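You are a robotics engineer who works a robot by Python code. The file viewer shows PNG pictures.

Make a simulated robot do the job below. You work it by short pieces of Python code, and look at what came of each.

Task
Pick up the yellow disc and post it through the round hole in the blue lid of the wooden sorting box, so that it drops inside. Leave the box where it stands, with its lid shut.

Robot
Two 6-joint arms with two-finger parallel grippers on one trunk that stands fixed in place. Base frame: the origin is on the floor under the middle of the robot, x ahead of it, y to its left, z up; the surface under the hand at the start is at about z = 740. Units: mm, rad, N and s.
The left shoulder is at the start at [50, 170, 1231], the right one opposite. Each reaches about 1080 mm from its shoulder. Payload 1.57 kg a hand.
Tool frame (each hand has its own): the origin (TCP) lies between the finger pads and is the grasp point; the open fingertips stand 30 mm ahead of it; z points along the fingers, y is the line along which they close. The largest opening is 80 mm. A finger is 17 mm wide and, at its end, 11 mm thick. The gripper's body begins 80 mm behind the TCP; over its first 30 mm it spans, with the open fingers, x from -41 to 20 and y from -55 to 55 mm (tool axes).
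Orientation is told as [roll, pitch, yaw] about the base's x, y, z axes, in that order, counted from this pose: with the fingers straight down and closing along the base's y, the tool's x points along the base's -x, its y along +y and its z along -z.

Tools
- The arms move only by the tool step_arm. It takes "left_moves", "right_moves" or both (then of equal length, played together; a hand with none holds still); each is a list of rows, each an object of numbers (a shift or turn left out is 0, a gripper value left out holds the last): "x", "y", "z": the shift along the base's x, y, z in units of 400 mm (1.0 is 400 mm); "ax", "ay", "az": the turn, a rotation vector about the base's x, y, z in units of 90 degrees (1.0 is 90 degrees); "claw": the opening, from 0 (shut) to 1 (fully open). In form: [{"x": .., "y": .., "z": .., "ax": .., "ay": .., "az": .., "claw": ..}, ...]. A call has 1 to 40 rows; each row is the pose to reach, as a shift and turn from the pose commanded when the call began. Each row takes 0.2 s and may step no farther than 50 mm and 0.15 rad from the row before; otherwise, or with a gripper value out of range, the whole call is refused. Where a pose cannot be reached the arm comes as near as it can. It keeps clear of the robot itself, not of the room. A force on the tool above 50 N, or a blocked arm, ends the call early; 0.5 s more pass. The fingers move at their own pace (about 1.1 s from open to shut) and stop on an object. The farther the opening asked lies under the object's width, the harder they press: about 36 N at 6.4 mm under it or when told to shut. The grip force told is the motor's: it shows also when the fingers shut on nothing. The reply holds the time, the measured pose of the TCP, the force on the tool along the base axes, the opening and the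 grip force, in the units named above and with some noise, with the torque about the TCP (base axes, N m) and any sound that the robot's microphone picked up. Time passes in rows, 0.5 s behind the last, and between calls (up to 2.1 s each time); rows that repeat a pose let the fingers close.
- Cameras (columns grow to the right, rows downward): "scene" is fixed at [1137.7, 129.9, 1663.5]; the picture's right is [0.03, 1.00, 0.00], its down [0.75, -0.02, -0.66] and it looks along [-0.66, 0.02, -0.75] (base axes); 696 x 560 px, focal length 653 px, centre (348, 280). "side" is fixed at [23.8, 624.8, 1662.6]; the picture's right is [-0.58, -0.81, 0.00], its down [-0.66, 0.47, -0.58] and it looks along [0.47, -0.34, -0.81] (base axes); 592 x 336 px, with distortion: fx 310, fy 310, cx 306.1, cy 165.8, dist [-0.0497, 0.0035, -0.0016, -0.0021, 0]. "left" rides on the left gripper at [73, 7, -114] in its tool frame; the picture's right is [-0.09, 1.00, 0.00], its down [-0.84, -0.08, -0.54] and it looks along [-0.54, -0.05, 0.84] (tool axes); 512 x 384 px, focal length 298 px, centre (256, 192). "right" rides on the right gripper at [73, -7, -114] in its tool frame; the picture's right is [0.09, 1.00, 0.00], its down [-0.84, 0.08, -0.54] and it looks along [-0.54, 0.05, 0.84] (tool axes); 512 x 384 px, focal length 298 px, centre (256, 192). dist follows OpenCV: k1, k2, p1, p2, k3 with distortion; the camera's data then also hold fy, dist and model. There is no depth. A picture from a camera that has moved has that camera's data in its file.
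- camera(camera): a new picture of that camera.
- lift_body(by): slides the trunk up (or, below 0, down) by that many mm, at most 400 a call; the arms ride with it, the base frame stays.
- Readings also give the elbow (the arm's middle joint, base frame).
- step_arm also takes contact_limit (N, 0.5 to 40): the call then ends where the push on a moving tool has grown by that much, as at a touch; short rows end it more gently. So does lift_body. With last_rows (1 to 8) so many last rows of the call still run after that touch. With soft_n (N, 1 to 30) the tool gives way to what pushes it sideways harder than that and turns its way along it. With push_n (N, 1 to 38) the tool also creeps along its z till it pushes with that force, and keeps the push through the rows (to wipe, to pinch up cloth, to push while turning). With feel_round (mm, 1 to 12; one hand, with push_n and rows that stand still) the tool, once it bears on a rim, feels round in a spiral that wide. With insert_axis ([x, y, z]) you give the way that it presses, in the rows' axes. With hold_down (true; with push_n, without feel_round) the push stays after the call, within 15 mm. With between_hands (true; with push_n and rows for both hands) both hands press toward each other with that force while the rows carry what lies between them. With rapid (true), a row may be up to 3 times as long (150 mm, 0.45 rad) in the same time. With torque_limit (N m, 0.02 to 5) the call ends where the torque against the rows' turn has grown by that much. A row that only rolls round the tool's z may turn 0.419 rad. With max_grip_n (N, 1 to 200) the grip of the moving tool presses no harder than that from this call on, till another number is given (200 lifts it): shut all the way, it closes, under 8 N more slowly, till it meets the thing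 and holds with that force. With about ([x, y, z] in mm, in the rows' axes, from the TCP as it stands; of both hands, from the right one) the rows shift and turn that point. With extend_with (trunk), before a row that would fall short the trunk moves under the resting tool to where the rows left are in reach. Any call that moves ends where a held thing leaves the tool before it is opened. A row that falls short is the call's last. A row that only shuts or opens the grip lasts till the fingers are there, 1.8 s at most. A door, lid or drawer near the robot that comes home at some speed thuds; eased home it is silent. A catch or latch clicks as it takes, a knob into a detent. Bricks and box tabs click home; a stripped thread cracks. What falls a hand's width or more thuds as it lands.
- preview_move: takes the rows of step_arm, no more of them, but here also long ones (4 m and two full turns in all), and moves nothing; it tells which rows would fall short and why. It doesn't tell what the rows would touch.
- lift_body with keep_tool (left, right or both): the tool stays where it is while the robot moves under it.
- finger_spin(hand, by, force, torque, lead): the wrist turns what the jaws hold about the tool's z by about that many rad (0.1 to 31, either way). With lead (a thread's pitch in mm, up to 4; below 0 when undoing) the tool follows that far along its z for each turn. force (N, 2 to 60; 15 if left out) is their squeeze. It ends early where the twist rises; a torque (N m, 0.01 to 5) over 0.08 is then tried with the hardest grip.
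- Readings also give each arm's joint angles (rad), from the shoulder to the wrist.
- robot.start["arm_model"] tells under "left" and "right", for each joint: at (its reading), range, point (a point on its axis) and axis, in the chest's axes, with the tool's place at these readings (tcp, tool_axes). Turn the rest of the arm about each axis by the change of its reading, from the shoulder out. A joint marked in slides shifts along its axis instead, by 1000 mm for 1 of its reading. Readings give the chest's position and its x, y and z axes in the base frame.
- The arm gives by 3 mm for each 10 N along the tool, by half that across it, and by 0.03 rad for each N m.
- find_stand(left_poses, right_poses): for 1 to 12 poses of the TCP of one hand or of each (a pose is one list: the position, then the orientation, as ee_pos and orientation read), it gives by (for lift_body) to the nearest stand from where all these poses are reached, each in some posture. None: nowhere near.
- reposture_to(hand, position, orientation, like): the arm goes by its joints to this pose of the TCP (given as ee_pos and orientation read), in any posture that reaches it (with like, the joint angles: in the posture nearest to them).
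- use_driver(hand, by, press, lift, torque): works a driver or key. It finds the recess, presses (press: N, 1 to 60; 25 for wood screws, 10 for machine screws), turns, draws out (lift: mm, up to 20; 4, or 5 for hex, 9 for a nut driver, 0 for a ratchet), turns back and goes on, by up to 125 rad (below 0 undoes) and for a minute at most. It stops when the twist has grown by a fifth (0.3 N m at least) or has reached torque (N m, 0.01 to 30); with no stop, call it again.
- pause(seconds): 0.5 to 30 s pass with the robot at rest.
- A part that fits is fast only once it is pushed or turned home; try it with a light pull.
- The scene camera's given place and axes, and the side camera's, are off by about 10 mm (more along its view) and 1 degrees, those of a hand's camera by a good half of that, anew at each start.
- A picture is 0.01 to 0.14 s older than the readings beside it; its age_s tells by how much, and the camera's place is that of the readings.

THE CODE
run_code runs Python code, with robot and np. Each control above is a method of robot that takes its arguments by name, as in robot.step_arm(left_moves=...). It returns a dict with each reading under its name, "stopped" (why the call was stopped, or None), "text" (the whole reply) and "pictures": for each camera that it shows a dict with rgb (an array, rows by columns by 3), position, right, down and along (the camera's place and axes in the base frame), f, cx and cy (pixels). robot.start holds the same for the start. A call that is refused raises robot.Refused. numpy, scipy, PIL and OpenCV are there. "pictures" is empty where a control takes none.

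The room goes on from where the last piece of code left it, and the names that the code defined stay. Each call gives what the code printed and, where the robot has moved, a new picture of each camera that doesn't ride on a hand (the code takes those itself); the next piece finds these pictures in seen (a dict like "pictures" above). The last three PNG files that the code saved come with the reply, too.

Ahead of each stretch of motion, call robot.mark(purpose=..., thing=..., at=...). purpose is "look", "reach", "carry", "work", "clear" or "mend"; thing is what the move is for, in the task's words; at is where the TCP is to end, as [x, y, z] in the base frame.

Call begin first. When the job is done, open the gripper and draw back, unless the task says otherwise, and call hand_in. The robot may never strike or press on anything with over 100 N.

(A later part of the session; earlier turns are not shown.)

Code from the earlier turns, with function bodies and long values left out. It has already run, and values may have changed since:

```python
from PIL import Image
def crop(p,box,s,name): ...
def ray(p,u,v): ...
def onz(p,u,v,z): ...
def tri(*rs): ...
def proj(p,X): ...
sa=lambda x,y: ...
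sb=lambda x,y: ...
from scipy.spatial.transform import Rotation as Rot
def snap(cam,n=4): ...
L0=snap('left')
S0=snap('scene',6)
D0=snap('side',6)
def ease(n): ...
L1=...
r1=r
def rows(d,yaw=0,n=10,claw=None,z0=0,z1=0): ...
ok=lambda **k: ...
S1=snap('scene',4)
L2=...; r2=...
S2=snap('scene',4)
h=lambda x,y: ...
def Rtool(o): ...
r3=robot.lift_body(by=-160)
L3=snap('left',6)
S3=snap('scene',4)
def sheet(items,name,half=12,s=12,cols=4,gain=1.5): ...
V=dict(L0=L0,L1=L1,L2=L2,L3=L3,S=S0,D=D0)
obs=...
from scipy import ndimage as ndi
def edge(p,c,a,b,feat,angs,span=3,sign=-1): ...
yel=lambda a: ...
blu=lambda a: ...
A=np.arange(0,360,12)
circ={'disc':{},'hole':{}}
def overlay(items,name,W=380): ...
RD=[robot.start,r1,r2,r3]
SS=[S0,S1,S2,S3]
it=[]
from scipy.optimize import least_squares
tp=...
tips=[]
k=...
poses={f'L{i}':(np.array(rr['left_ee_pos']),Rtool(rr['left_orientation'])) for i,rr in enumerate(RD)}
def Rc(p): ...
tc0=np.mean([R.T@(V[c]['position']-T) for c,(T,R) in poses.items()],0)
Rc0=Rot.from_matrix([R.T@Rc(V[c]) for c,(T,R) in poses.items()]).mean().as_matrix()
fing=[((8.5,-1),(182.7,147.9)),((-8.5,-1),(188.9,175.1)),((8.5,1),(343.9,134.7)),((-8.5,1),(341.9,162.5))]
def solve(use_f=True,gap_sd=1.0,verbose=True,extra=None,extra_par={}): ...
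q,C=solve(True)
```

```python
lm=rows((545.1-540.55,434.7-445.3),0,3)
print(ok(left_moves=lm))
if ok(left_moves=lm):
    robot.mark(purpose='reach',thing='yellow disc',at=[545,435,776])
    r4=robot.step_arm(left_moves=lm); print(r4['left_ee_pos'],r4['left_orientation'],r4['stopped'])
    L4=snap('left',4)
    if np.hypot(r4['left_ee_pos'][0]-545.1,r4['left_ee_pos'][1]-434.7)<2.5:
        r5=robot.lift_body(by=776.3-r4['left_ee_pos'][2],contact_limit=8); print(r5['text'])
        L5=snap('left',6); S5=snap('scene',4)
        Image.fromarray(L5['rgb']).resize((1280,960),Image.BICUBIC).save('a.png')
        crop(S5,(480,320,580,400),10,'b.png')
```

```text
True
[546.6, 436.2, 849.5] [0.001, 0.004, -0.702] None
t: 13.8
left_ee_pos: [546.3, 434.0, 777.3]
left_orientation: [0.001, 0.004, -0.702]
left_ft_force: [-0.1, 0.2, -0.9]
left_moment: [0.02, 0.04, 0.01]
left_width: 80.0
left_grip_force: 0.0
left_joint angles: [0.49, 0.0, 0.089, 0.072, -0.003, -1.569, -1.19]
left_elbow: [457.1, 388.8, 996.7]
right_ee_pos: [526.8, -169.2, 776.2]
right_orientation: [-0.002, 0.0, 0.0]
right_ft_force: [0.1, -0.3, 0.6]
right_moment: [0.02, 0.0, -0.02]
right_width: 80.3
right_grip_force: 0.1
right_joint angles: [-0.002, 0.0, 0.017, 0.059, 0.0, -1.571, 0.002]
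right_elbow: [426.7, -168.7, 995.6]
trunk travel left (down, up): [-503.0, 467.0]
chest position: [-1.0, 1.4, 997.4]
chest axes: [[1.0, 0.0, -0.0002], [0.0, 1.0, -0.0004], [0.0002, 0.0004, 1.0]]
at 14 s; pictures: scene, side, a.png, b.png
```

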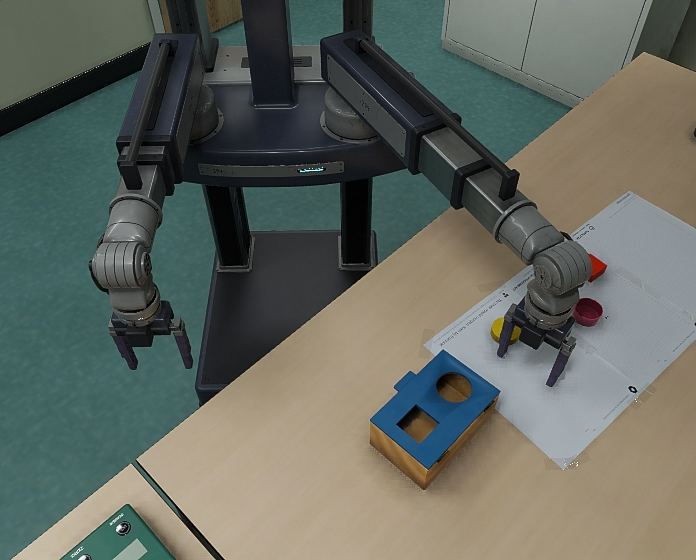

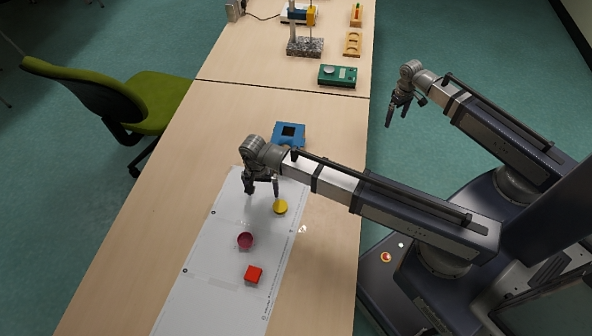

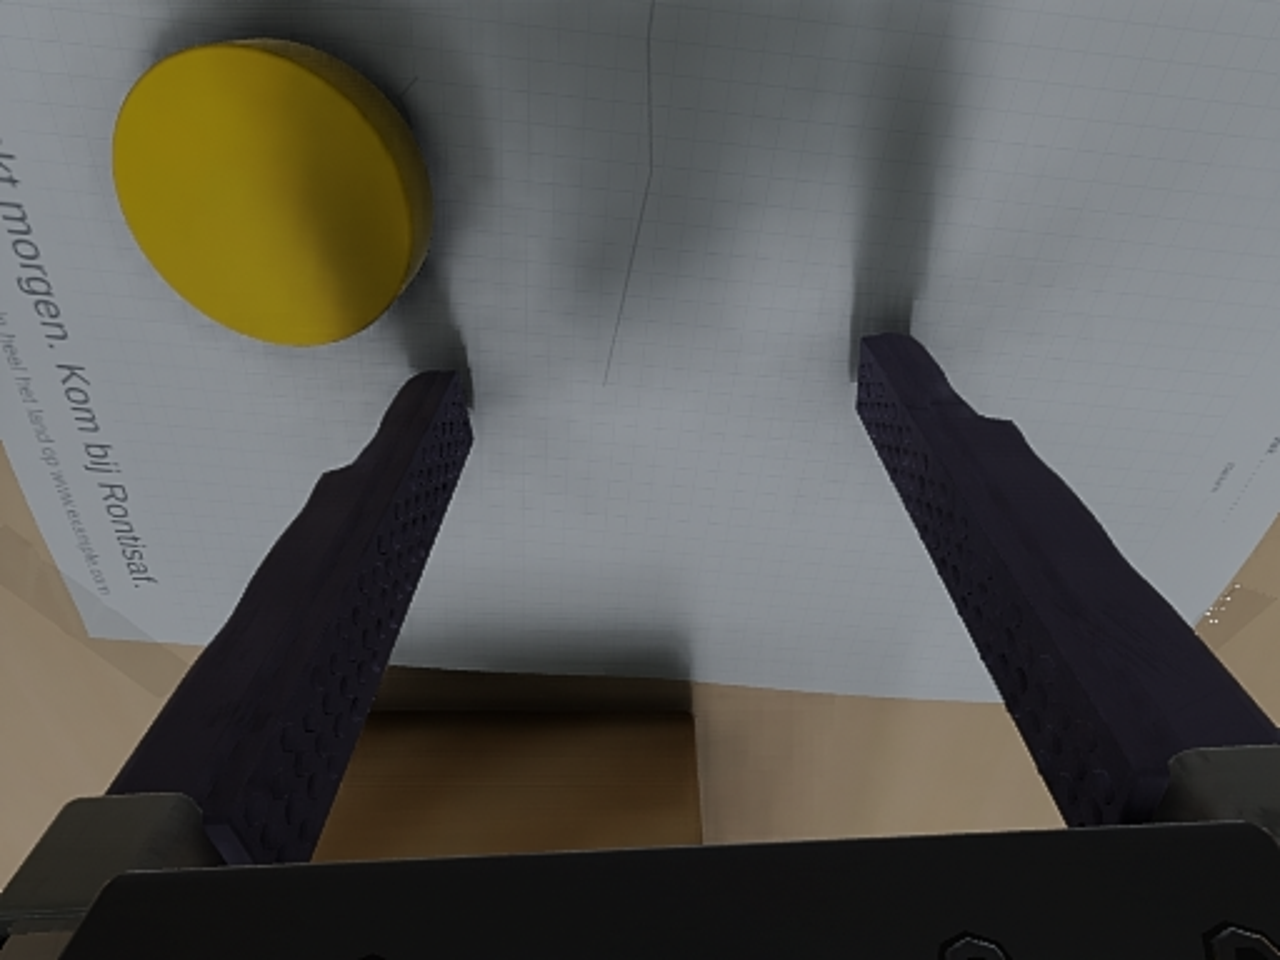

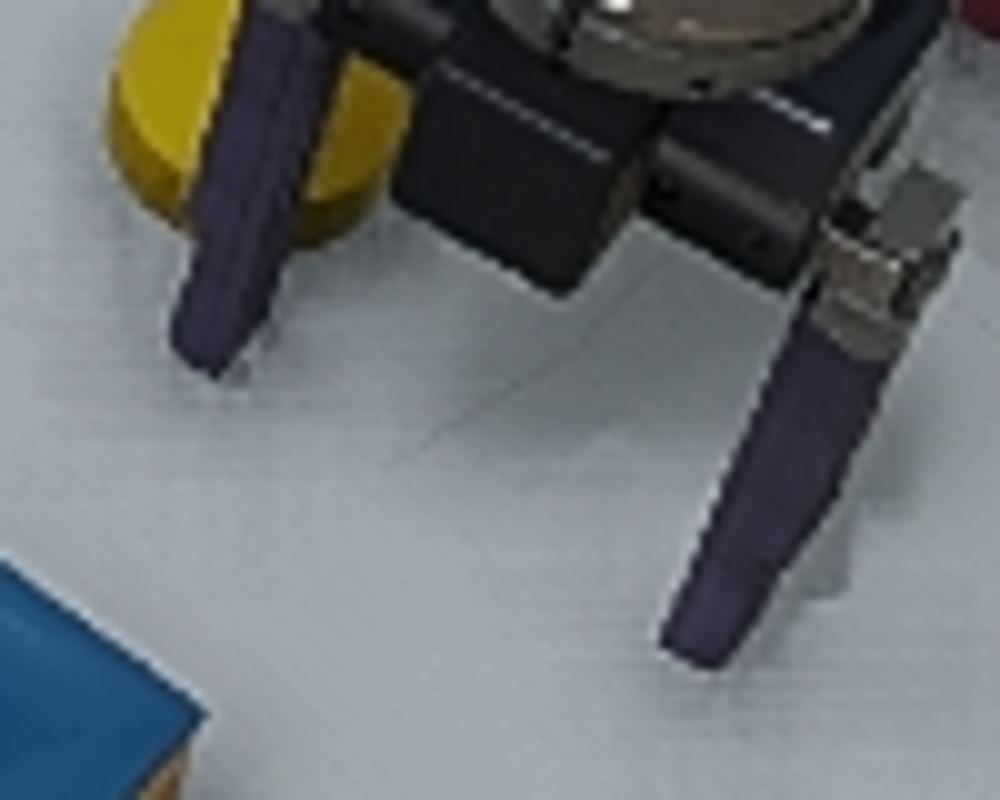

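```python
L5b=snap('left',6); S5b=snap('scene',4)
print('change',np.abs(L5b['rgb'].astype(float)-L5['rgb']).mean())
def handcam(T,o):
    R=Rtool(o);c=dict(C['T']);c.update(position=np.array(T)+R@c['position'],right=R@c['right'],down=R@c['down'],along=R@c['along']);return c
def ring(c,r,z,A=np.arange(0,360,10)): return np.stack([c[0]+r*np.cos(np.radians(A)),c[1]+r*np.sin(np.radians(A)),np.full(len(A),z)],1)
def edge2(p,uv,feat,span=4,sign=-1,ctr=None):
    F=feat(p['rgb'].astype(float));c=uv.mean(0) if ctr is None else ctr;out=[]
    for qq in uv:
        n=(qq-c)/np.linalg.norm(qq-c); s=np.arange(-span,span+.01,.1); pts=qq+s[:,None]*n
        pr=ndi.map_coordinates(F,[pts[:,1],pts[:,0]],order=3); out.append(pts[np.argmax(ndi.gaussian_filter1d(pr,5,order=1,mode='nearest')*sign)])
    return np.array(out)
def fitc(cam,pts,z):
    X=np.array([onz(cam,u,v,z) for u,v in pts])
    s=least_squares(lambda a:np.hypot(X[:,0]-a[0],X[:,1]-a[1])-a[2],[*X[:,:2].mean(0),25],loss='cauchy',f_scale=.3);return s.x,np.median(np.abs(s.fun))
H5=handcam(r5['left_ee_pos'],r5['left_orientation'])
c=onz(H5,*h(268,198),754.7)
for im in (L5,L5b):
    for sp in (7,3):
        e=edge2(im,proj(H5,ring(c,24.5,754.7)),yel,sp); c,err=fitc(H5,e,754.7); print(c,err)
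dnew=c
overlay([(L5b,e),(S5b,circ['hole']['S']),(L4,circ['disc']['L3'])],'a.png')
print(Rtool(r5['left_orientation']).T@(np.array([*c[:2],754.7])-r5['left_ee_pos']))
print('box bottom corner',onz(H5,*h(693,711),739.3),q['pc2'])
```

```text
change 0.4912601047092014
[471.4634 413.1121  24.6854] 0.04500691918332045
[471.4428 413.0773  24.6586] 0.03847490990543001
[471.4543 413.0891  24.6586] 0.048283729955805654
[471.4495 413.0884  24.6634] 0.06005001506945895
[ 43.558  -64.3243  22.7101]
box bottom corner [629.6494 365.3598 739.3   ] [628.6429 366.2489]
at 14 s; pictures: a.png
```

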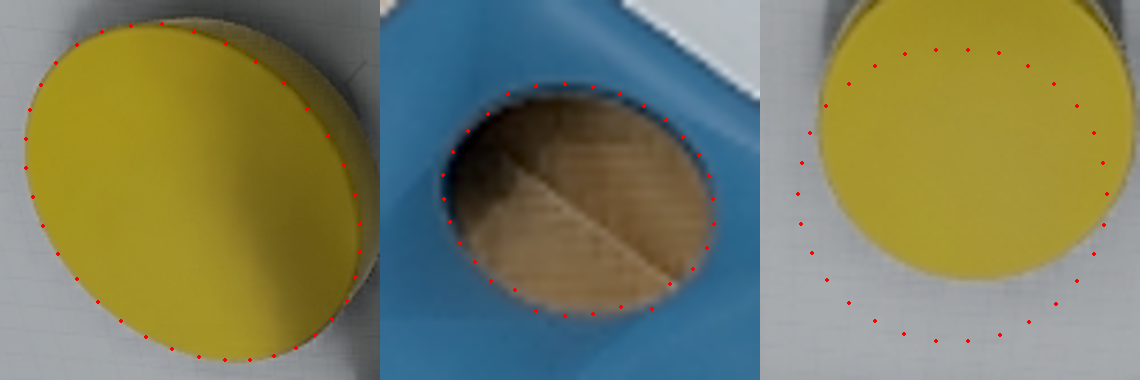

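```python
def best(d,n,yaw=0,z0s=(0,),z1s=np.arange(-5,5.1,1)):
    for z0 in z0s:
        g=[z1 for z1 in z1s if ok(left_moves=rows(d,yaw,n,z0=z0,z1=z1))]
        print('band',z0,g)
        if len(g)>=2: return rows(d,yaw,n,z0=z0,z1=float(np.median(g)))
robot.mark(purpose='reach',thing='yellow disc',at=[471,413,776])
r6=robot.lift_body(by=22); print(r6['left_ee_pos'],r6['stopped'])
cur=np.mean([r4['left_ee_pos'][:2],r5['left_ee_pos'][:2],r6['left_ee_pos'][:2]],0)
d=dnew[:2]-np.array(r5['left_ee_pos'][:2])
lm=best(d,5,z0s=(0,1,-1))
if lm:
    r7=robot.step_arm(left_moves=lm); print(r7['text'])
    L7=snap('left',4); H7=handcam(r7['left_ee_pos'],r7['left_orientation']);c=dnew
    for sp in (7,3):
        e=edge2(L7,proj(H7,ring(c,24.6,754.7)),yel,sp); c,err=fitc(H7,e,754.7); print(c,err)
    e7=e
    print(Rtool(r7['left_orientation']).T@(np.array([*c[:2],754.7])-r7['left_ee_pos']))
    Image.fromarray(L7['rgb']).resize((1024,768),Image.BICUBIC).save('a.png')
```

```text
[546.7, 435.1, 798.9] None
band 0 [np.float64(-1.0), np.float64(0.0), np.float64(1.0), np.float64(2.0)]
t: 16.0
left_ee_pos: [472.1, 413.8, 798.5]
left_orientation: [0.003, 0.004, -0.702]
left_ft_force: [0.3, -0.6, -0.1]
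left_moment: [0.05, -0.01, -0.02]
left_width: 80.0
left_grip_force: 0.1
left_joint angles: [0.522, 0.0, 0.051, 0.035, -0.002, -1.567, -1.222]
left_elbow: [385.2, 364.6, 1018.1]
right_ee_pos: [526.4, -169.5, 799.3]
right_orientation: [-0.002, 0.0, 0.0]
right_ft_force: [0.3, -0.4, -1.3]
right_moment: [-0.01, 0.01, 0.01]
right_width: 80.3
right_grip_force: 0.1
right_joint angles: [0.0, 0.0, 0.017, 0.059, 0.0, -1.571, 0.0]
right_elbow: [425.3, -168.7, 1018.1]
left joints allow a turn about the tool's z of: [1.745, -4.189]
trunk travel left (down, up): [-525.0, 445.0]
chest position: [-0.0, 0.3, 1018.4]
chest axes: [[1.0, 0.0, -0.0001], [0.0, 1.0, -0.0003], [0.0001, 0.0003, 1.0]]
[470.9447 414.4326  24.5219] 0.048473699087464794
[470.9243 414.4339  24.5326] 0.057040423943560015
[ 1.1318 -0.4066 43.8039]
at 16 s; pictures: scene, side, a.png
```

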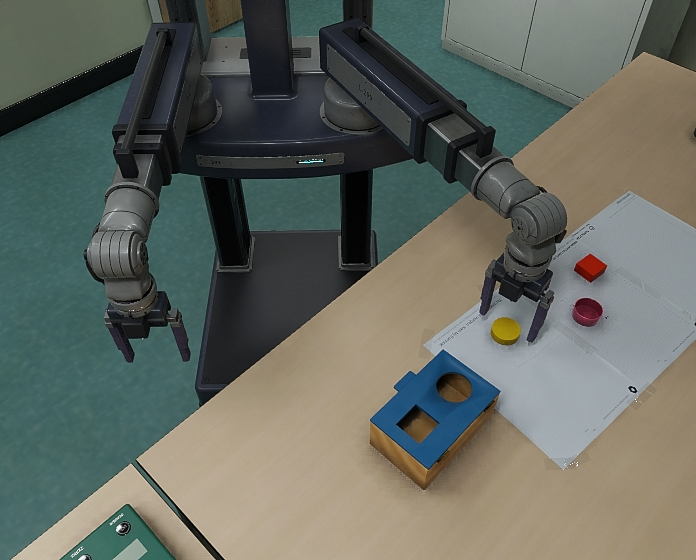

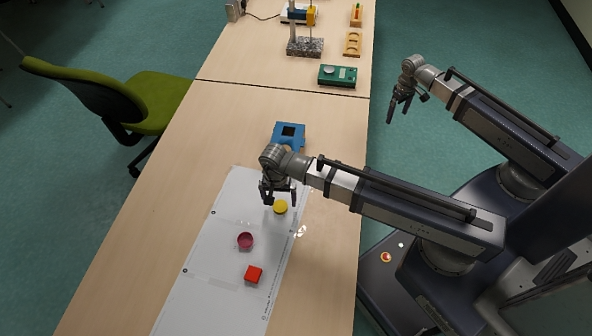

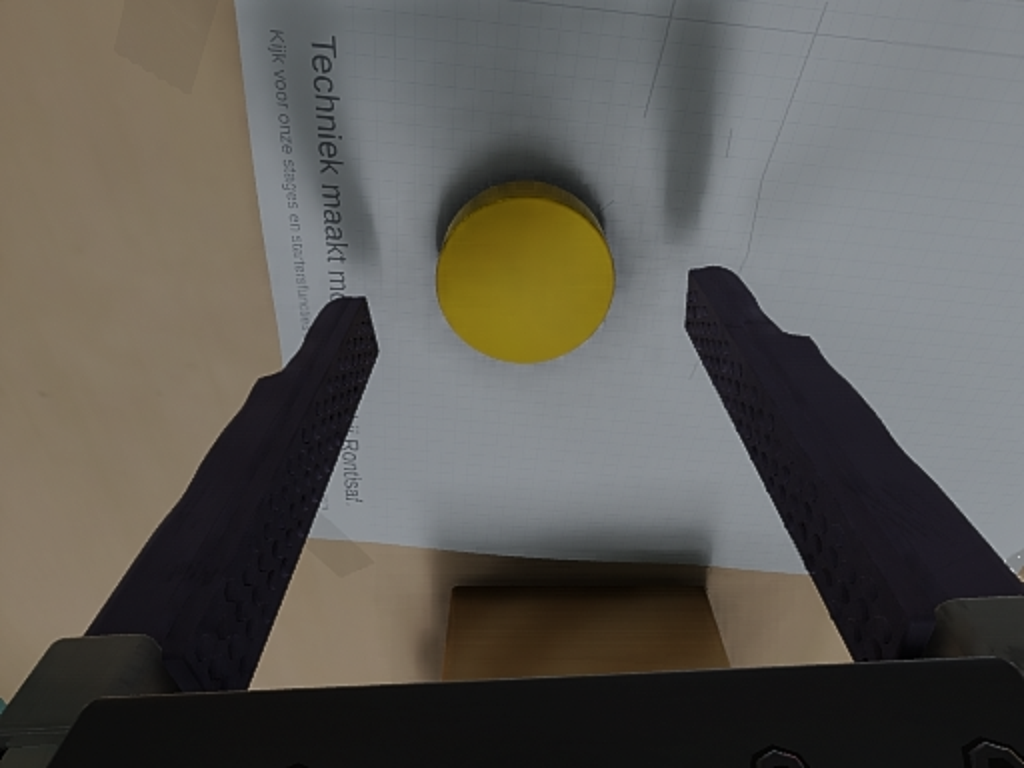

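```python
robot.mark(purpose='reach',thing='yellow disc',at=[472,414,776])
r8=robot.lift_body(by=-22,contact_limit=8); print(r8['left_ee_pos'],r8['stopped'],r8['left_ft_force'])
L8=snap('left',4); H8=handcam(r8['left_ee_pos'],r8['left_orientation'])
for sp in (7,3):
    e8=edge2(L8,proj(H8,ring(c,24.6,754.7)),yel,sp); c,err=fitc(H8,e8,754.7); print(c,err)
off=Rtool(r8['left_orientation']).T@(np.array([*c[:2],754.7])-r8['left_ee_pos']);print(off)
if err<.2 and np.hypot(*off[:2])<3 and abs(c[2]-24.6)<.6:
    r9=robot.step_arm(left_moves=[dict(claw=0.0)],max_grip_n=20); print(r9['text'])
L9=snap('left',4); S9=snap('scene',4)
Image.fromarray(L9['rgb']).resize((1024,768),Image.BICUBIC).save('a.png')
crop(S9,(460,290,560,370),10,'b.png')
```

```text
[472.6, 414.6, 777.2] None [-0.1, -0.4, -0.7]
[471.5694 414.7257  24.6192] 0.05425462724655894
[471.5389 414.7451  24.6393] 0.04910069804506101
[ 0.8139 -0.5969 22.5029]
t: 20.2
left_ee_pos: [472.8, 414.4, 777.2]
left_orientation: [-0.001, 0.004, -0.702]
left_ft_force: [-0.2, 0.9, 0.3]
left_mean force: [-0.1, 0.08, -0.02]
left_moment: [-0.02, -0.01, -0.02]
left_width: 48.3
left_grip_force: 17.6
left_joint angles: [0.522, 0.0, 0.052, 0.037, -0.002, -1.571, -1.222]
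left_elbow: [386.7, 363.4, 997.8]
right_ee_pos: [526.8, -169.2, 778.3]
right_orientation: [-0.002, 0.0, 0.0]
right_ft_force: [-0.1, 0.2, 0.3]
right_mean force: [0.18, 0.03, -0.25]
right_moment: [0.02, 0.0, 0.02]
right_width: 80.3
right_grip_force: 0.1
right_joint angles: [-0.002, 0.0, 0.017, 0.059, 0.0, -1.571, 0.002]
right_elbow: [425.7, -167.2, 995.5]
left joints allow a turn about the tool's z of: [1.745, -4.189]
trunk travel left (down, up): [-503.0, 467.0]
chest position: [-0.1, 0.0, 996.0]
chest axes: [[1.0, 0.0, -0.0002], [0.0, 1.0, -0.0003], [0.0002, 0.0003, 1.0]]
at 20 s; pictures: scene, side, a.png, b.png
```

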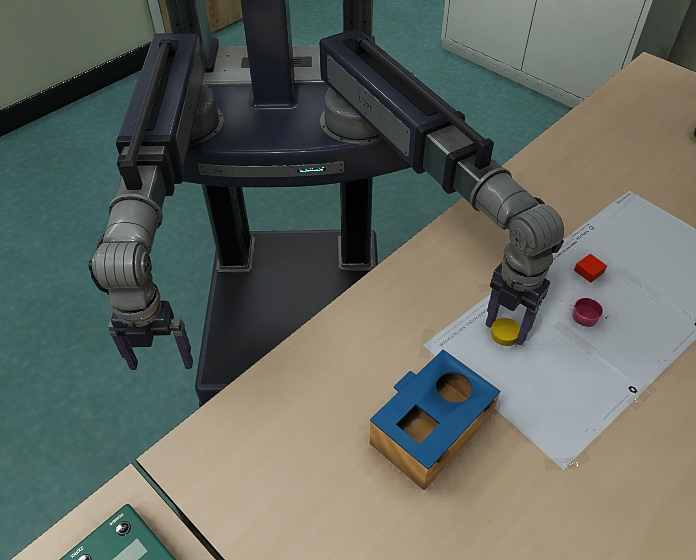

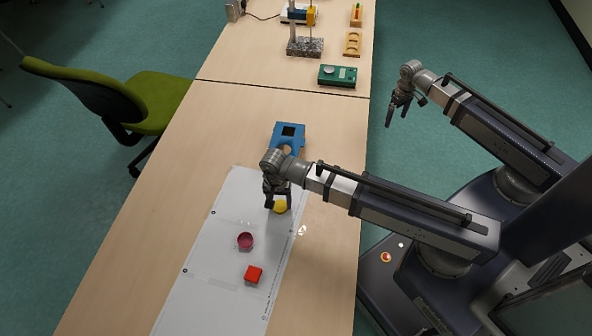

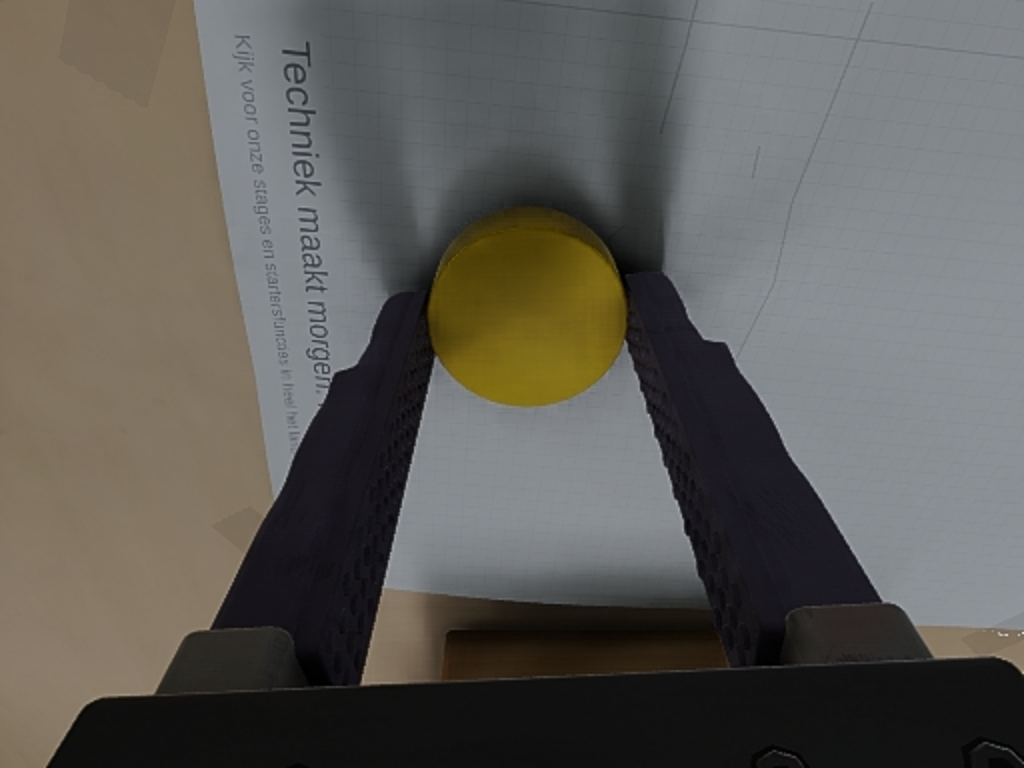

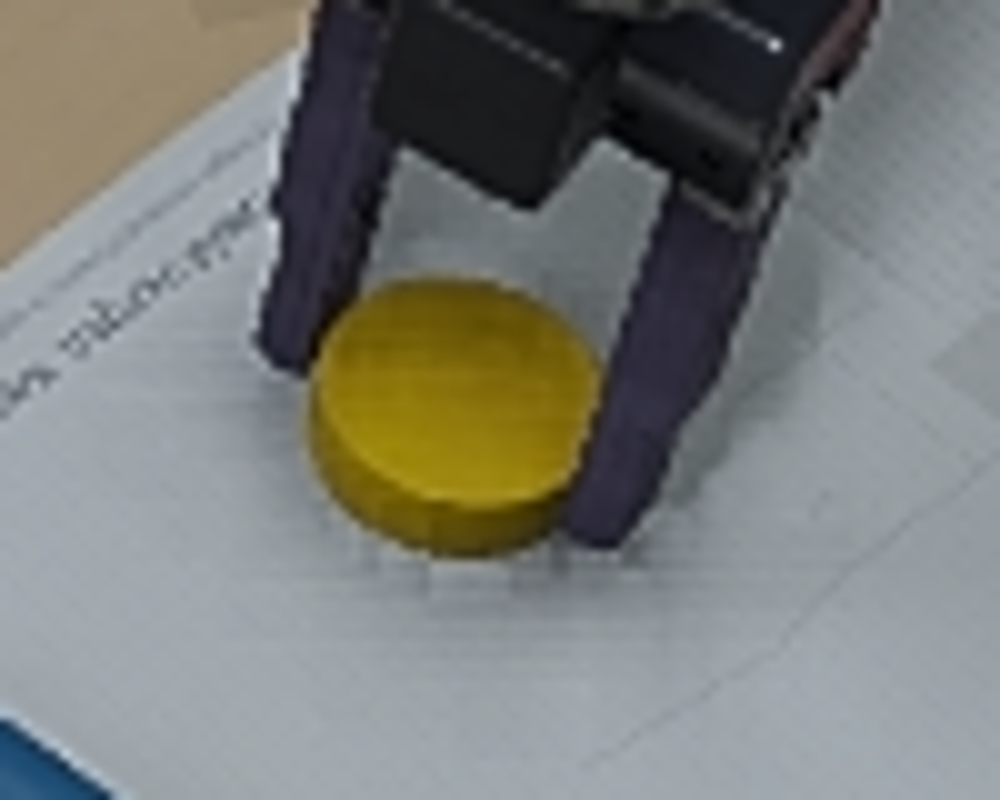

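```python
robot.mark(purpose='carry',thing='yellow disc',at=[620,298,847])
r10=robot.lift_body(by=100); print(r10['left_ee_pos'],r10['left_orientation'],r10['stopped'],r10['left_width'],r10['left_grip_force'])
L10=snap('left',6); S10=snap('scene',4); H10=handcam(r10['left_ee_pos'],r10['left_orientation'])
def inhand(im):
    c=np.array([.8,0])
    for sp in (5,3):
        e=edge2(im,proj(C['T'],ring(c,24.6,22.5)),yel,sp); c,err=fitc(C['T'],e,22.5)
    return c,err
print(inhand(L9),inhand(L10))
hc=q['hole']
for sp in (4,2):
    eh10=edge2(L10,proj(H10,ring(hc,26.3,814.3)),blu,sp,1); hc,err=fitc(H10,eh10,814.3); print(hc,err)
overlay([(L10,eh10),(S10,circ['hole']['S'])],'b.png')
Image.fromarray(L10['rgb']).resize((1024,768),Image.BICUBIC).save('a.png')
```

```text
[472.5, 414.1, 876.3] [-0.001, 0.004, -0.702] None 47.8 21.4
(array([ 0.343 , -0.126 , 24.6848]), np.float64(0.08986765034202548)) (array([ 0.1724, -0.1889, 24.5827]), np.float64(0.06722144688913545))
[619.4726 298.2482  26.0348] 0.25681096240857926
[619.5263 298.2159  26.0493] 0.30107491446487167
at 22 s; pictures: scene, side, b.png, a.png
```

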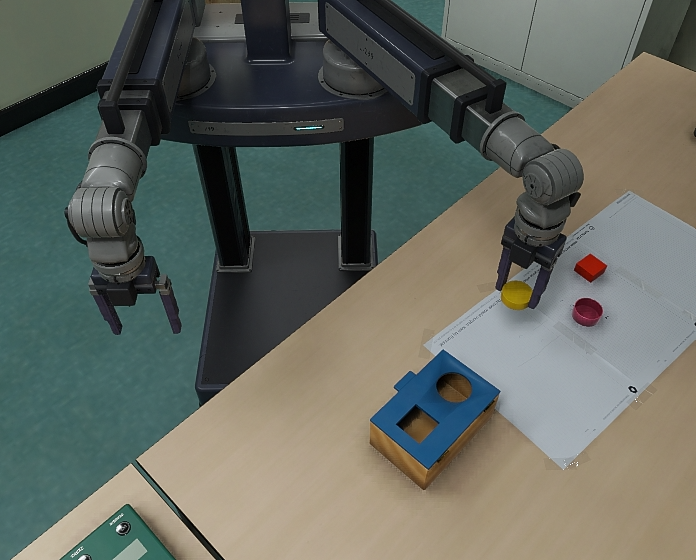

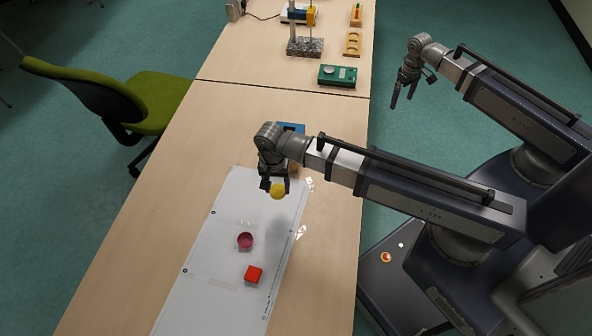

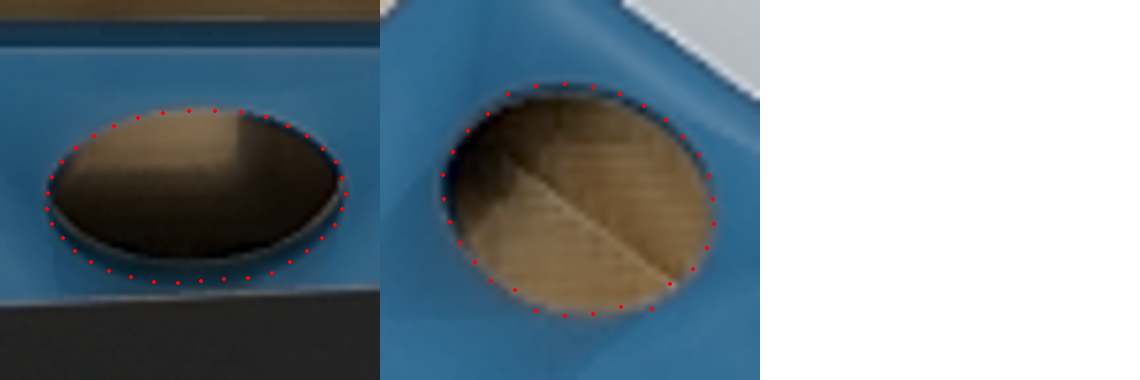

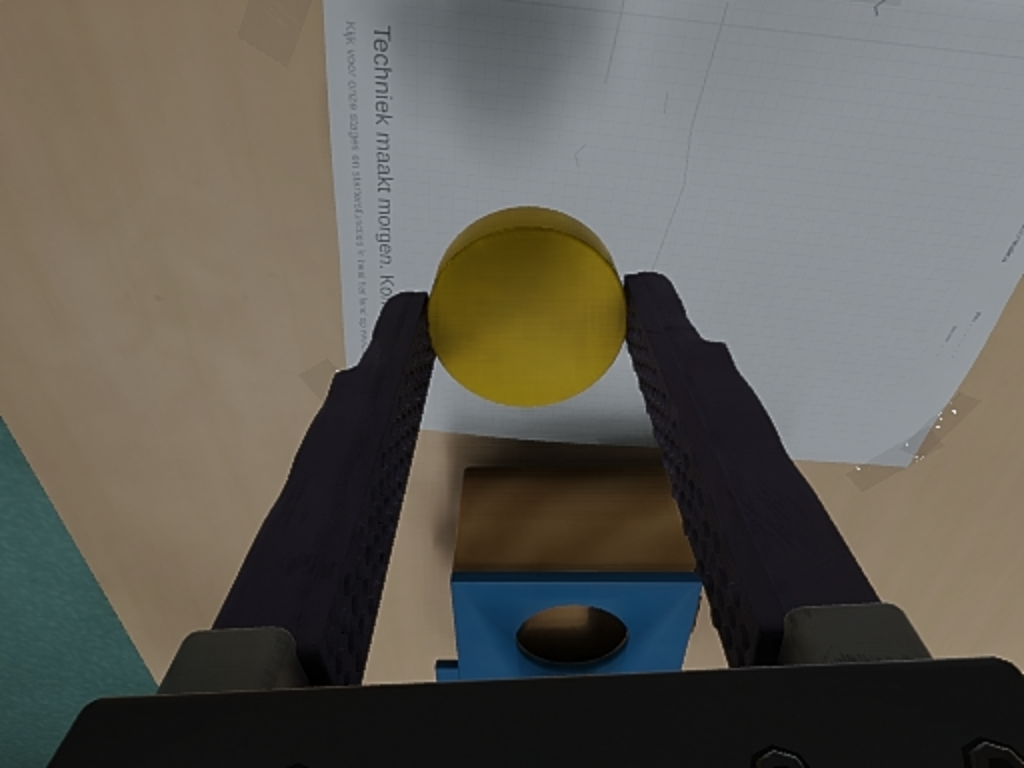

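```python
d=np.array([619.7,298.1])-np.array([472.6,414.35])
lm=best(d,9,z0s=(0,1,-1),z1s=np.arange(-5,8.1,1))
if lm:
    robot.mark(purpose='carry',thing='yellow disc',at=[620,298,847])
    r11=robot.step_arm(left_moves=lm); print(r11['text'])
    L11=snap('left',6); S11=snap('scene',4); H11=handcam(r11['left_ee_pos'],r11['left_orientation'])
    print(inhand(L11))
    crop(L11,(140,20,400,240),4,'a.png'); crop(S11,(400,330,510,420),9,'b.png')
```

```text
band 0 [np.float64(-1.0), np.float64(0.0), np.float64(1.0), np.float64(2.0), np.float64(3.0)]
t: 23.1
left_ee_pos: [527.0, 371.8, 876.1]
left_orientation: [-0.001, 0.005, -0.702]
left_ft_force: [-0.1, -0.3, -1.1]
left_moment: [-0.04, -0.02, 0.05]
left_width: 47.8
left_grip_force: 21.0
left_joint angles: [0.396, 0.0, 0.066, 0.051, -0.003, -1.573, -1.096]
left_elbow: [437.7, 332.6, 1095.2]
left hand out of reach, approached as far as the arm can: row 4 (row 4: the arm can't take that pose from this posture; short by 11.0 mm and 0.0 rad)
right_ee_pos: [527.4, -169.0, 876.3]
right_orientation: [-0.002, 0.0, 0.0]
right_ft_force: [0.3, -0.5, 0.1]
right_moment: [0.03, 0.02, 0.01]
right_width: 80.3
right_grip_force: 0.1
right_joint angles: [-0.002, 0.0, 0.017, 0.059, -0.002, -1.571, 0.002]
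right_elbow: [425.1, -165.0, 1097.6]
left joints allow a turn about the tool's z of: [1.92, -4.014]
trunk travel left (down, up): [-603.0, 367.0]
chest position: [1.0, -0.5, 1096.7]
chest axes: [[1.0, 0.0002, -0.0003], [-0.0002, 1.0, -0.0002], [0.0003, 0.0002, 1.0]]
(array([-0.0446, -0.1619, 24.6416]), np.float64(0.0721415613397749))
at 23 s; pictures: scene, side, a.png, b.png
```

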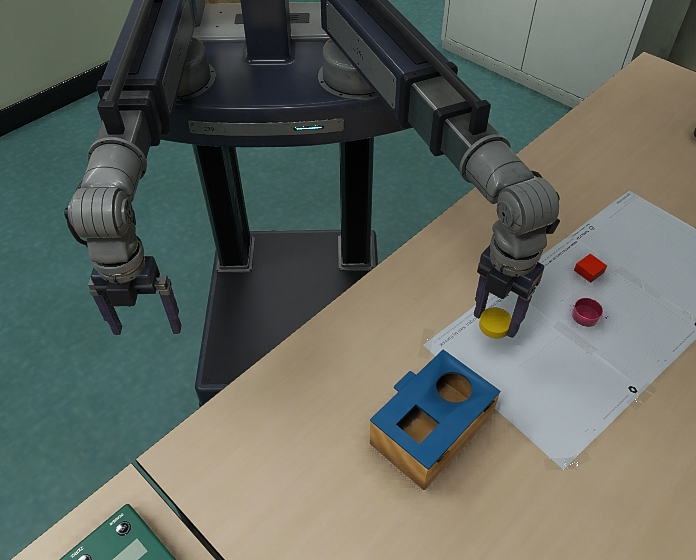

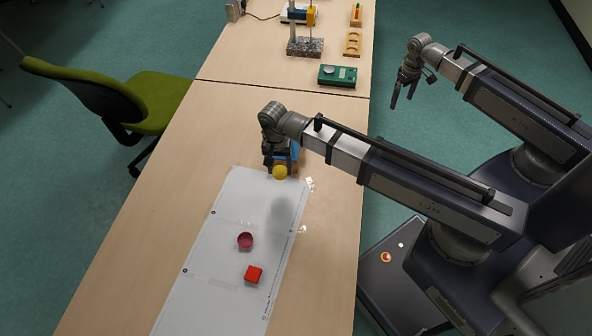

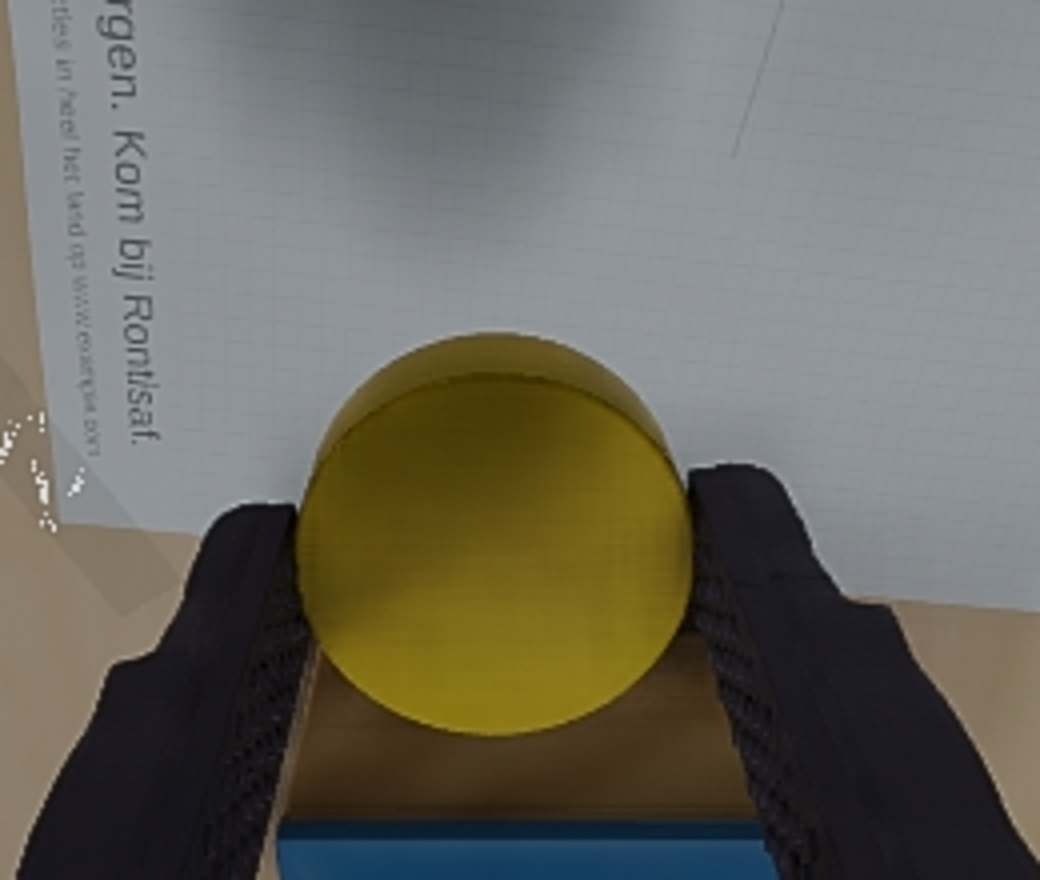

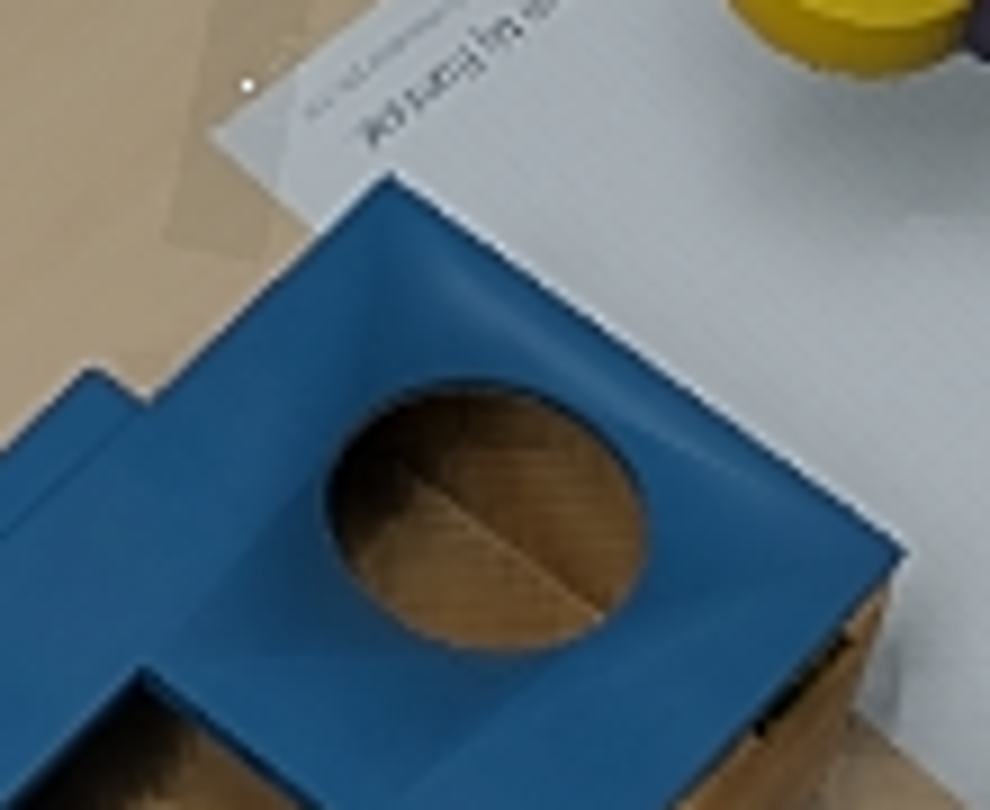

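```python
hc=q['hole']
for sp in (4,2):
    eh11=edge2(L11,proj(H11,ring(hc,26.3,814.3)),blu,sp,1); hc,err=fitc(H11,eh11,814.3); print(hc,err)
overlay([(L11,eh11)],'b.png')
d=np.array([619.7,298.1])-np.array(r11['left_ee_pos'][:2])
zs=np.arange(-4,6.1,.5)
for fr in (.2,.5,1):
    print(fr,[float(z) for z in zs if ok(left_moves=[dict(x=d[0]*fr*s/400,y=d[1]*fr*s/400,z=z/400) for s in np.arange(1,int(fr*5+.6)+1)/int(fr*5+.6)])])
for z0 in (-2,-1,0,1,2,3):
    print(z0,[float(z) for z in np.arange(-4,7.) if ok(left_moves=rows(d,0,7,z0=z0,z1=z))])
```

```text
[620.5045 298.9024  26.2425] 0.24190092714580302
[620.5978 298.8648  26.2301] 0.2592876629756713
0.2 [-2.0, -1.5, -1.0, -0.5, 0.0, 0.5, 1.0, 1.5, 2.0, 2.5]
0.5 [-0.5, 0.0, 0.5, 1.0, 1.5, 2.0, 2.5]
1 [1.0, 1.5, 2.0, 2.5]
-2 [2.0, 3.0, 4.0, 5.0]
-1 [2.0, 3.0, 4.0, 5.0]
0 [1.0, 2.0, 3.0, 4.0, 5.0]
1 [1.0, 2.0, 3.0, 4.0, 5.0]
2 [1.0, 2.0, 3.0, 4.0, 5.0]
3 [1.0]
at 23 s; pictures: scene, side, b.png
```

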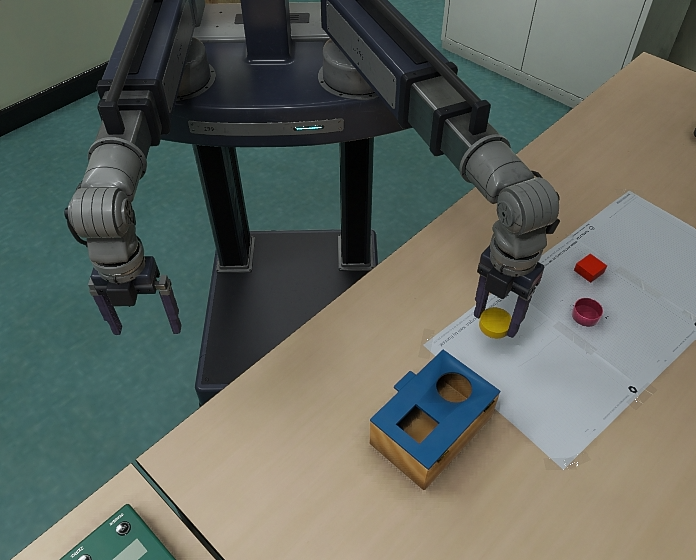

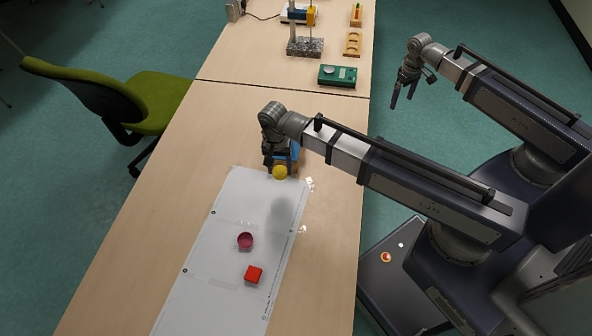

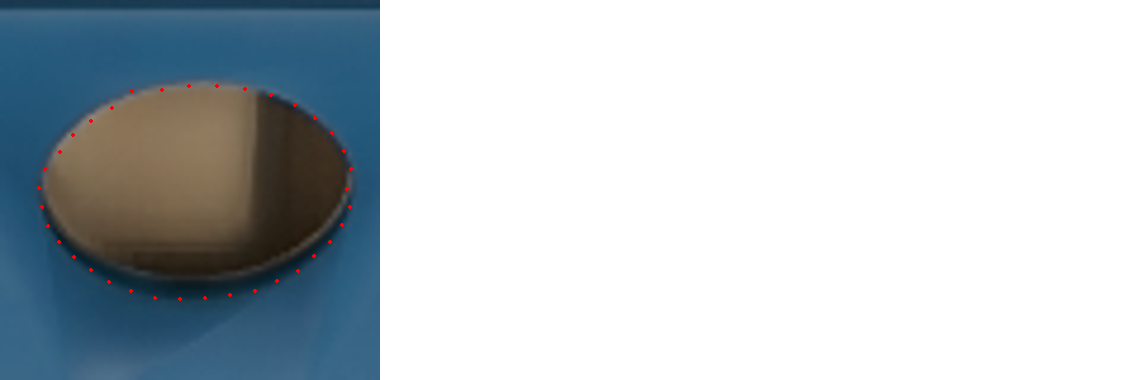

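```python
lm=rows((92.9,-73.3),0,7,z0=.3,z1=3)
if ok(left_moves=lm):
    robot.mark(purpose='carry',thing='yellow disc',at=[620,298,847])
    r12=robot.step_arm(left_moves=lm); print(r12['text'])
    L12=snap('left',6); S12=snap('scene',4); H12=handcam(r12['left_ee_pos'],r12['left_orientation'])
    print(inhand(L12))
    crop(L12,(140,20,400,240),4,'a.png'); crop(S12,(400,330,510,420),9,'b.png')
```

```text
t: 25.0
left_ee_pos: [618.7, 300.9, 876.9]
left_orientation: [-0.001, 0.004, -0.702]
left_ft_force: [-0.6, -0.3, 0.0]
left_moment: [0.01, -0.02, -0.03]
left_width: 47.8
left_grip_force: 21.0
left_joint angles: [0.225, 0.0, 0.099, 0.084, 0.0, -1.573, -0.925]
left_elbow: [519.9, 278.1, 1098.7]
right_ee_pos: [527.3, -169.1, 876.3]
right_orientation: [-0.002, 0.0, 0.0]
right_ft_force: [0.1, 1.2, -0.1]
right_moment: [-0.01, -0.01, 0.02]
right_width: 80.3
right_grip_force: 0.0
right_joint angles: [-0.002, 0.0, 0.017, 0.059, 0.0, -1.571, 0.002]
right_elbow: [425.1, -165.0, 1097.6]
left joints allow a turn about the tool's z of: [2.094, -3.84]
trunk travel left (down, up): [-603.0, 367.0]
chest position: [1.0, -0.5, 1096.7]
chest axes: [[1.0, 0.0, -0.0003], [0.0, 1.0, -0.0002], [0.0003, 0.0002, 1.0]]
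(array([ 0.1226, -0.22  , 24.6984]), np.float64(0.05291592502755549))
at 25 s; pictures: scene, side, a.png, b.png
```

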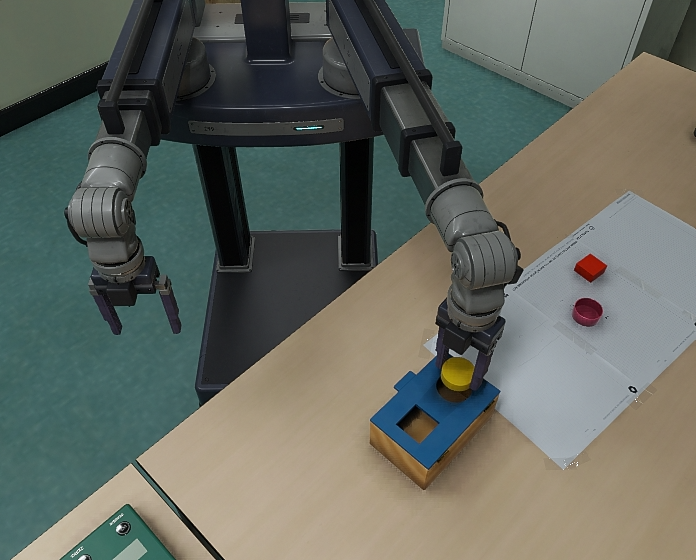

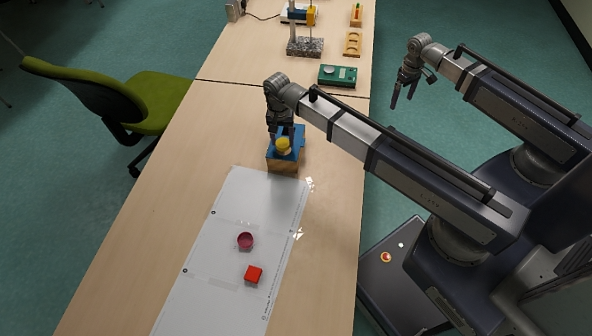

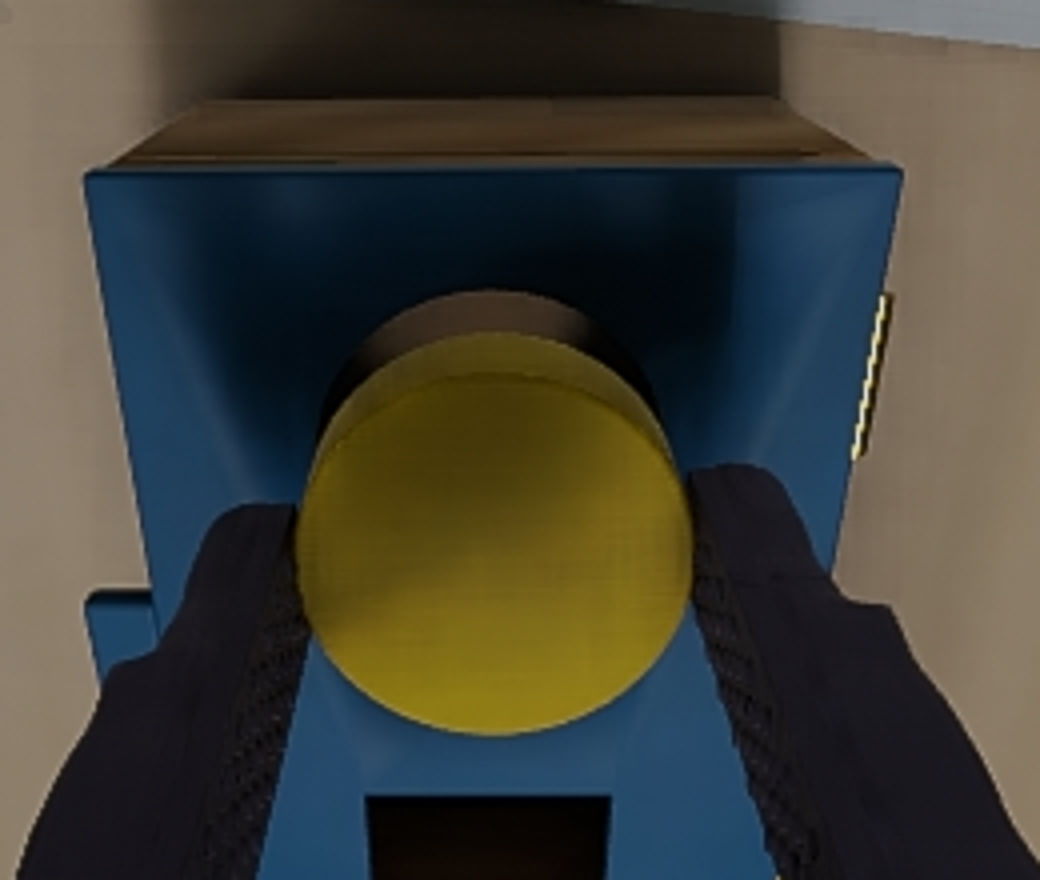

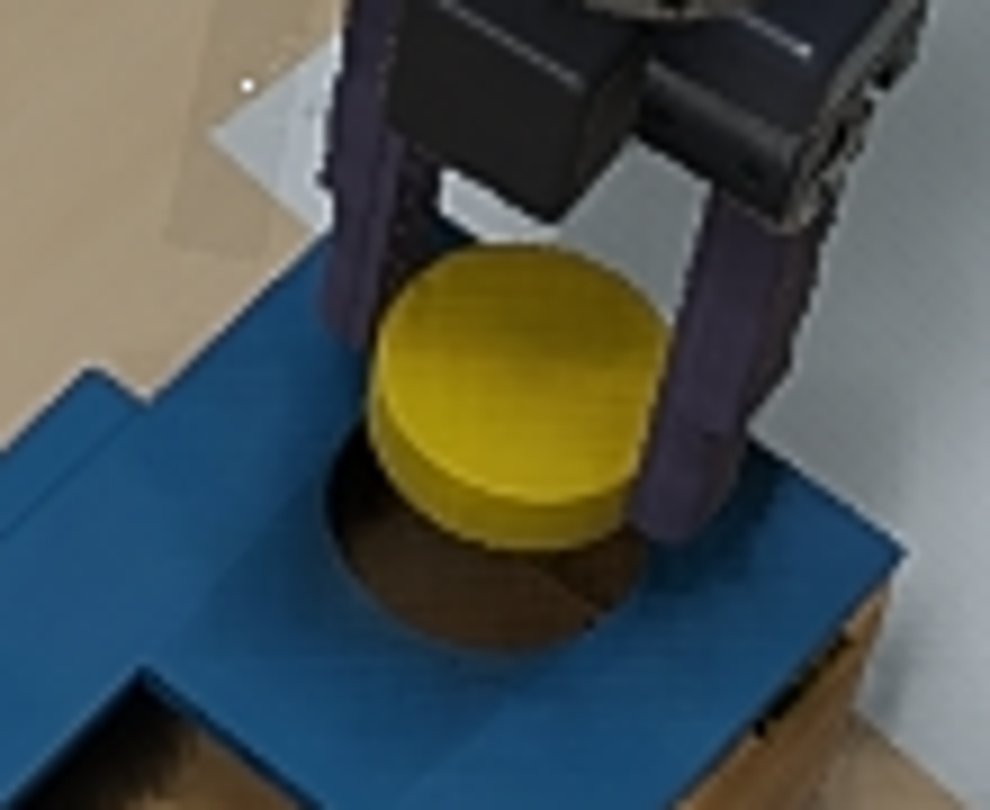

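```python
g=lambda x,y:(140+x/4-.5,20+y/4-.5)
for k,uv in (('c2',g(904,171)),('sq1',g(365,796)),('sq2',g(612,796))):
    print(k,onz(H12,*uv,814.6)[:2]-q['p'+k], onz(H12,*uv,813.6)[:2]-q['p'+k])
c1=onz(C['S'],*sa(467,147),814.6);print('c1',onz(H12,*g(83,174),814.6)-c1, np.linalg.norm(c1[:2]-q['pc2']),np.linalg.norm(onz(H12,*g(83,174),814.6)-onz(H12,*g(904,171),814.6)))
br=lambda a:(a[...,2]-a[...,0])
def holefit(im,H,z=814.4,arc=55):
    hc=np.array([620,298.5,26.3])
    for sp in (4,2.5):
        e=edge2(im,proj(H,ring(hc,26.3,z,np.arange(135-arc,135+arc+1,4))),br,sp,1,ctr=proj(H,[*hc[:2],z]))
        X=np.array([onz(H,u,v,z) for u,v in e])
        hc=least_squares(lambda a:np.hypot(X[:,0]-a[0],X[:,1]-a[1])-26.3,hc[:2],loss='cauchy',f_scale=.3).x
    return hc,fitc(H,e,z),e
hc,ff,e=holefit(L12,H12);print('hole',hc,ff)
dc=np.array(r12['left_ee_pos'])+Rtool(r12['left_orientation'])@[.1,-.2,38];print('disc bottom',dc,'offset',hc-dc[:2])
# disc bottom arc in hand
eb=edge2(L11,proj(C['T'],ring([0,0],24.65,38,np.arange(-60,61,5))),yel,4,-1,ctr=proj(C['T'],[0,0,38]))
for z in (37,38,39): print(z,fitc(C['T'],eb,z))
# scene check
zt=r12['left_ee_pos'][2]-22.5
es=edge2(S12,proj(C['S'],ring(dc,24.5,zt,np.arange(-200,40,8))),yel,2); print('scene disc',fitc(C['S'],es,zt),'scene hole',fitc(C['S'],circ['hole']['S'],814.4))
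overlay([(L12,e),(L11,eb),(S12,es)],'a.png')
```

```text
c2 [1.0732 1.0635] [1.4248 1.1785]
sq1 [0.6677 0.4362] [ 1.1313 -0.2002]
sq2 [0.8497 0.6003] [1.4981 0.1477]
c1 [0.1095 0.214  0.    ] 108.62984412721083 109.91231012842648
hole [620.0235 299.2043] (array([620.3257, 298.9009,  26.6715]), np.float64(0.059771734701312695))
disc bottom [618.3539 300.881  838.9009] offset [ 1.6696 -1.6767]
37 (array([ 0.6468, -0.1235, 24.4729]), np.float64(0.024402934140187682))
38 (array([ 0.1847, -0.1486, 24.6401]), np.float64(0.024564079980624598))
39 (array([-0.2774, -0.1737, 24.8072]), np.float64(0.02472511390540788))
scene disc (array([617.9806, 300.0933,  24.5984]), np.float64(0.1870415148446014)) scene hole (array([619.823 , 297.9466,  26.3897]), np.float64(0.25850652337562785))
at 25 s; pictures: a.png
```

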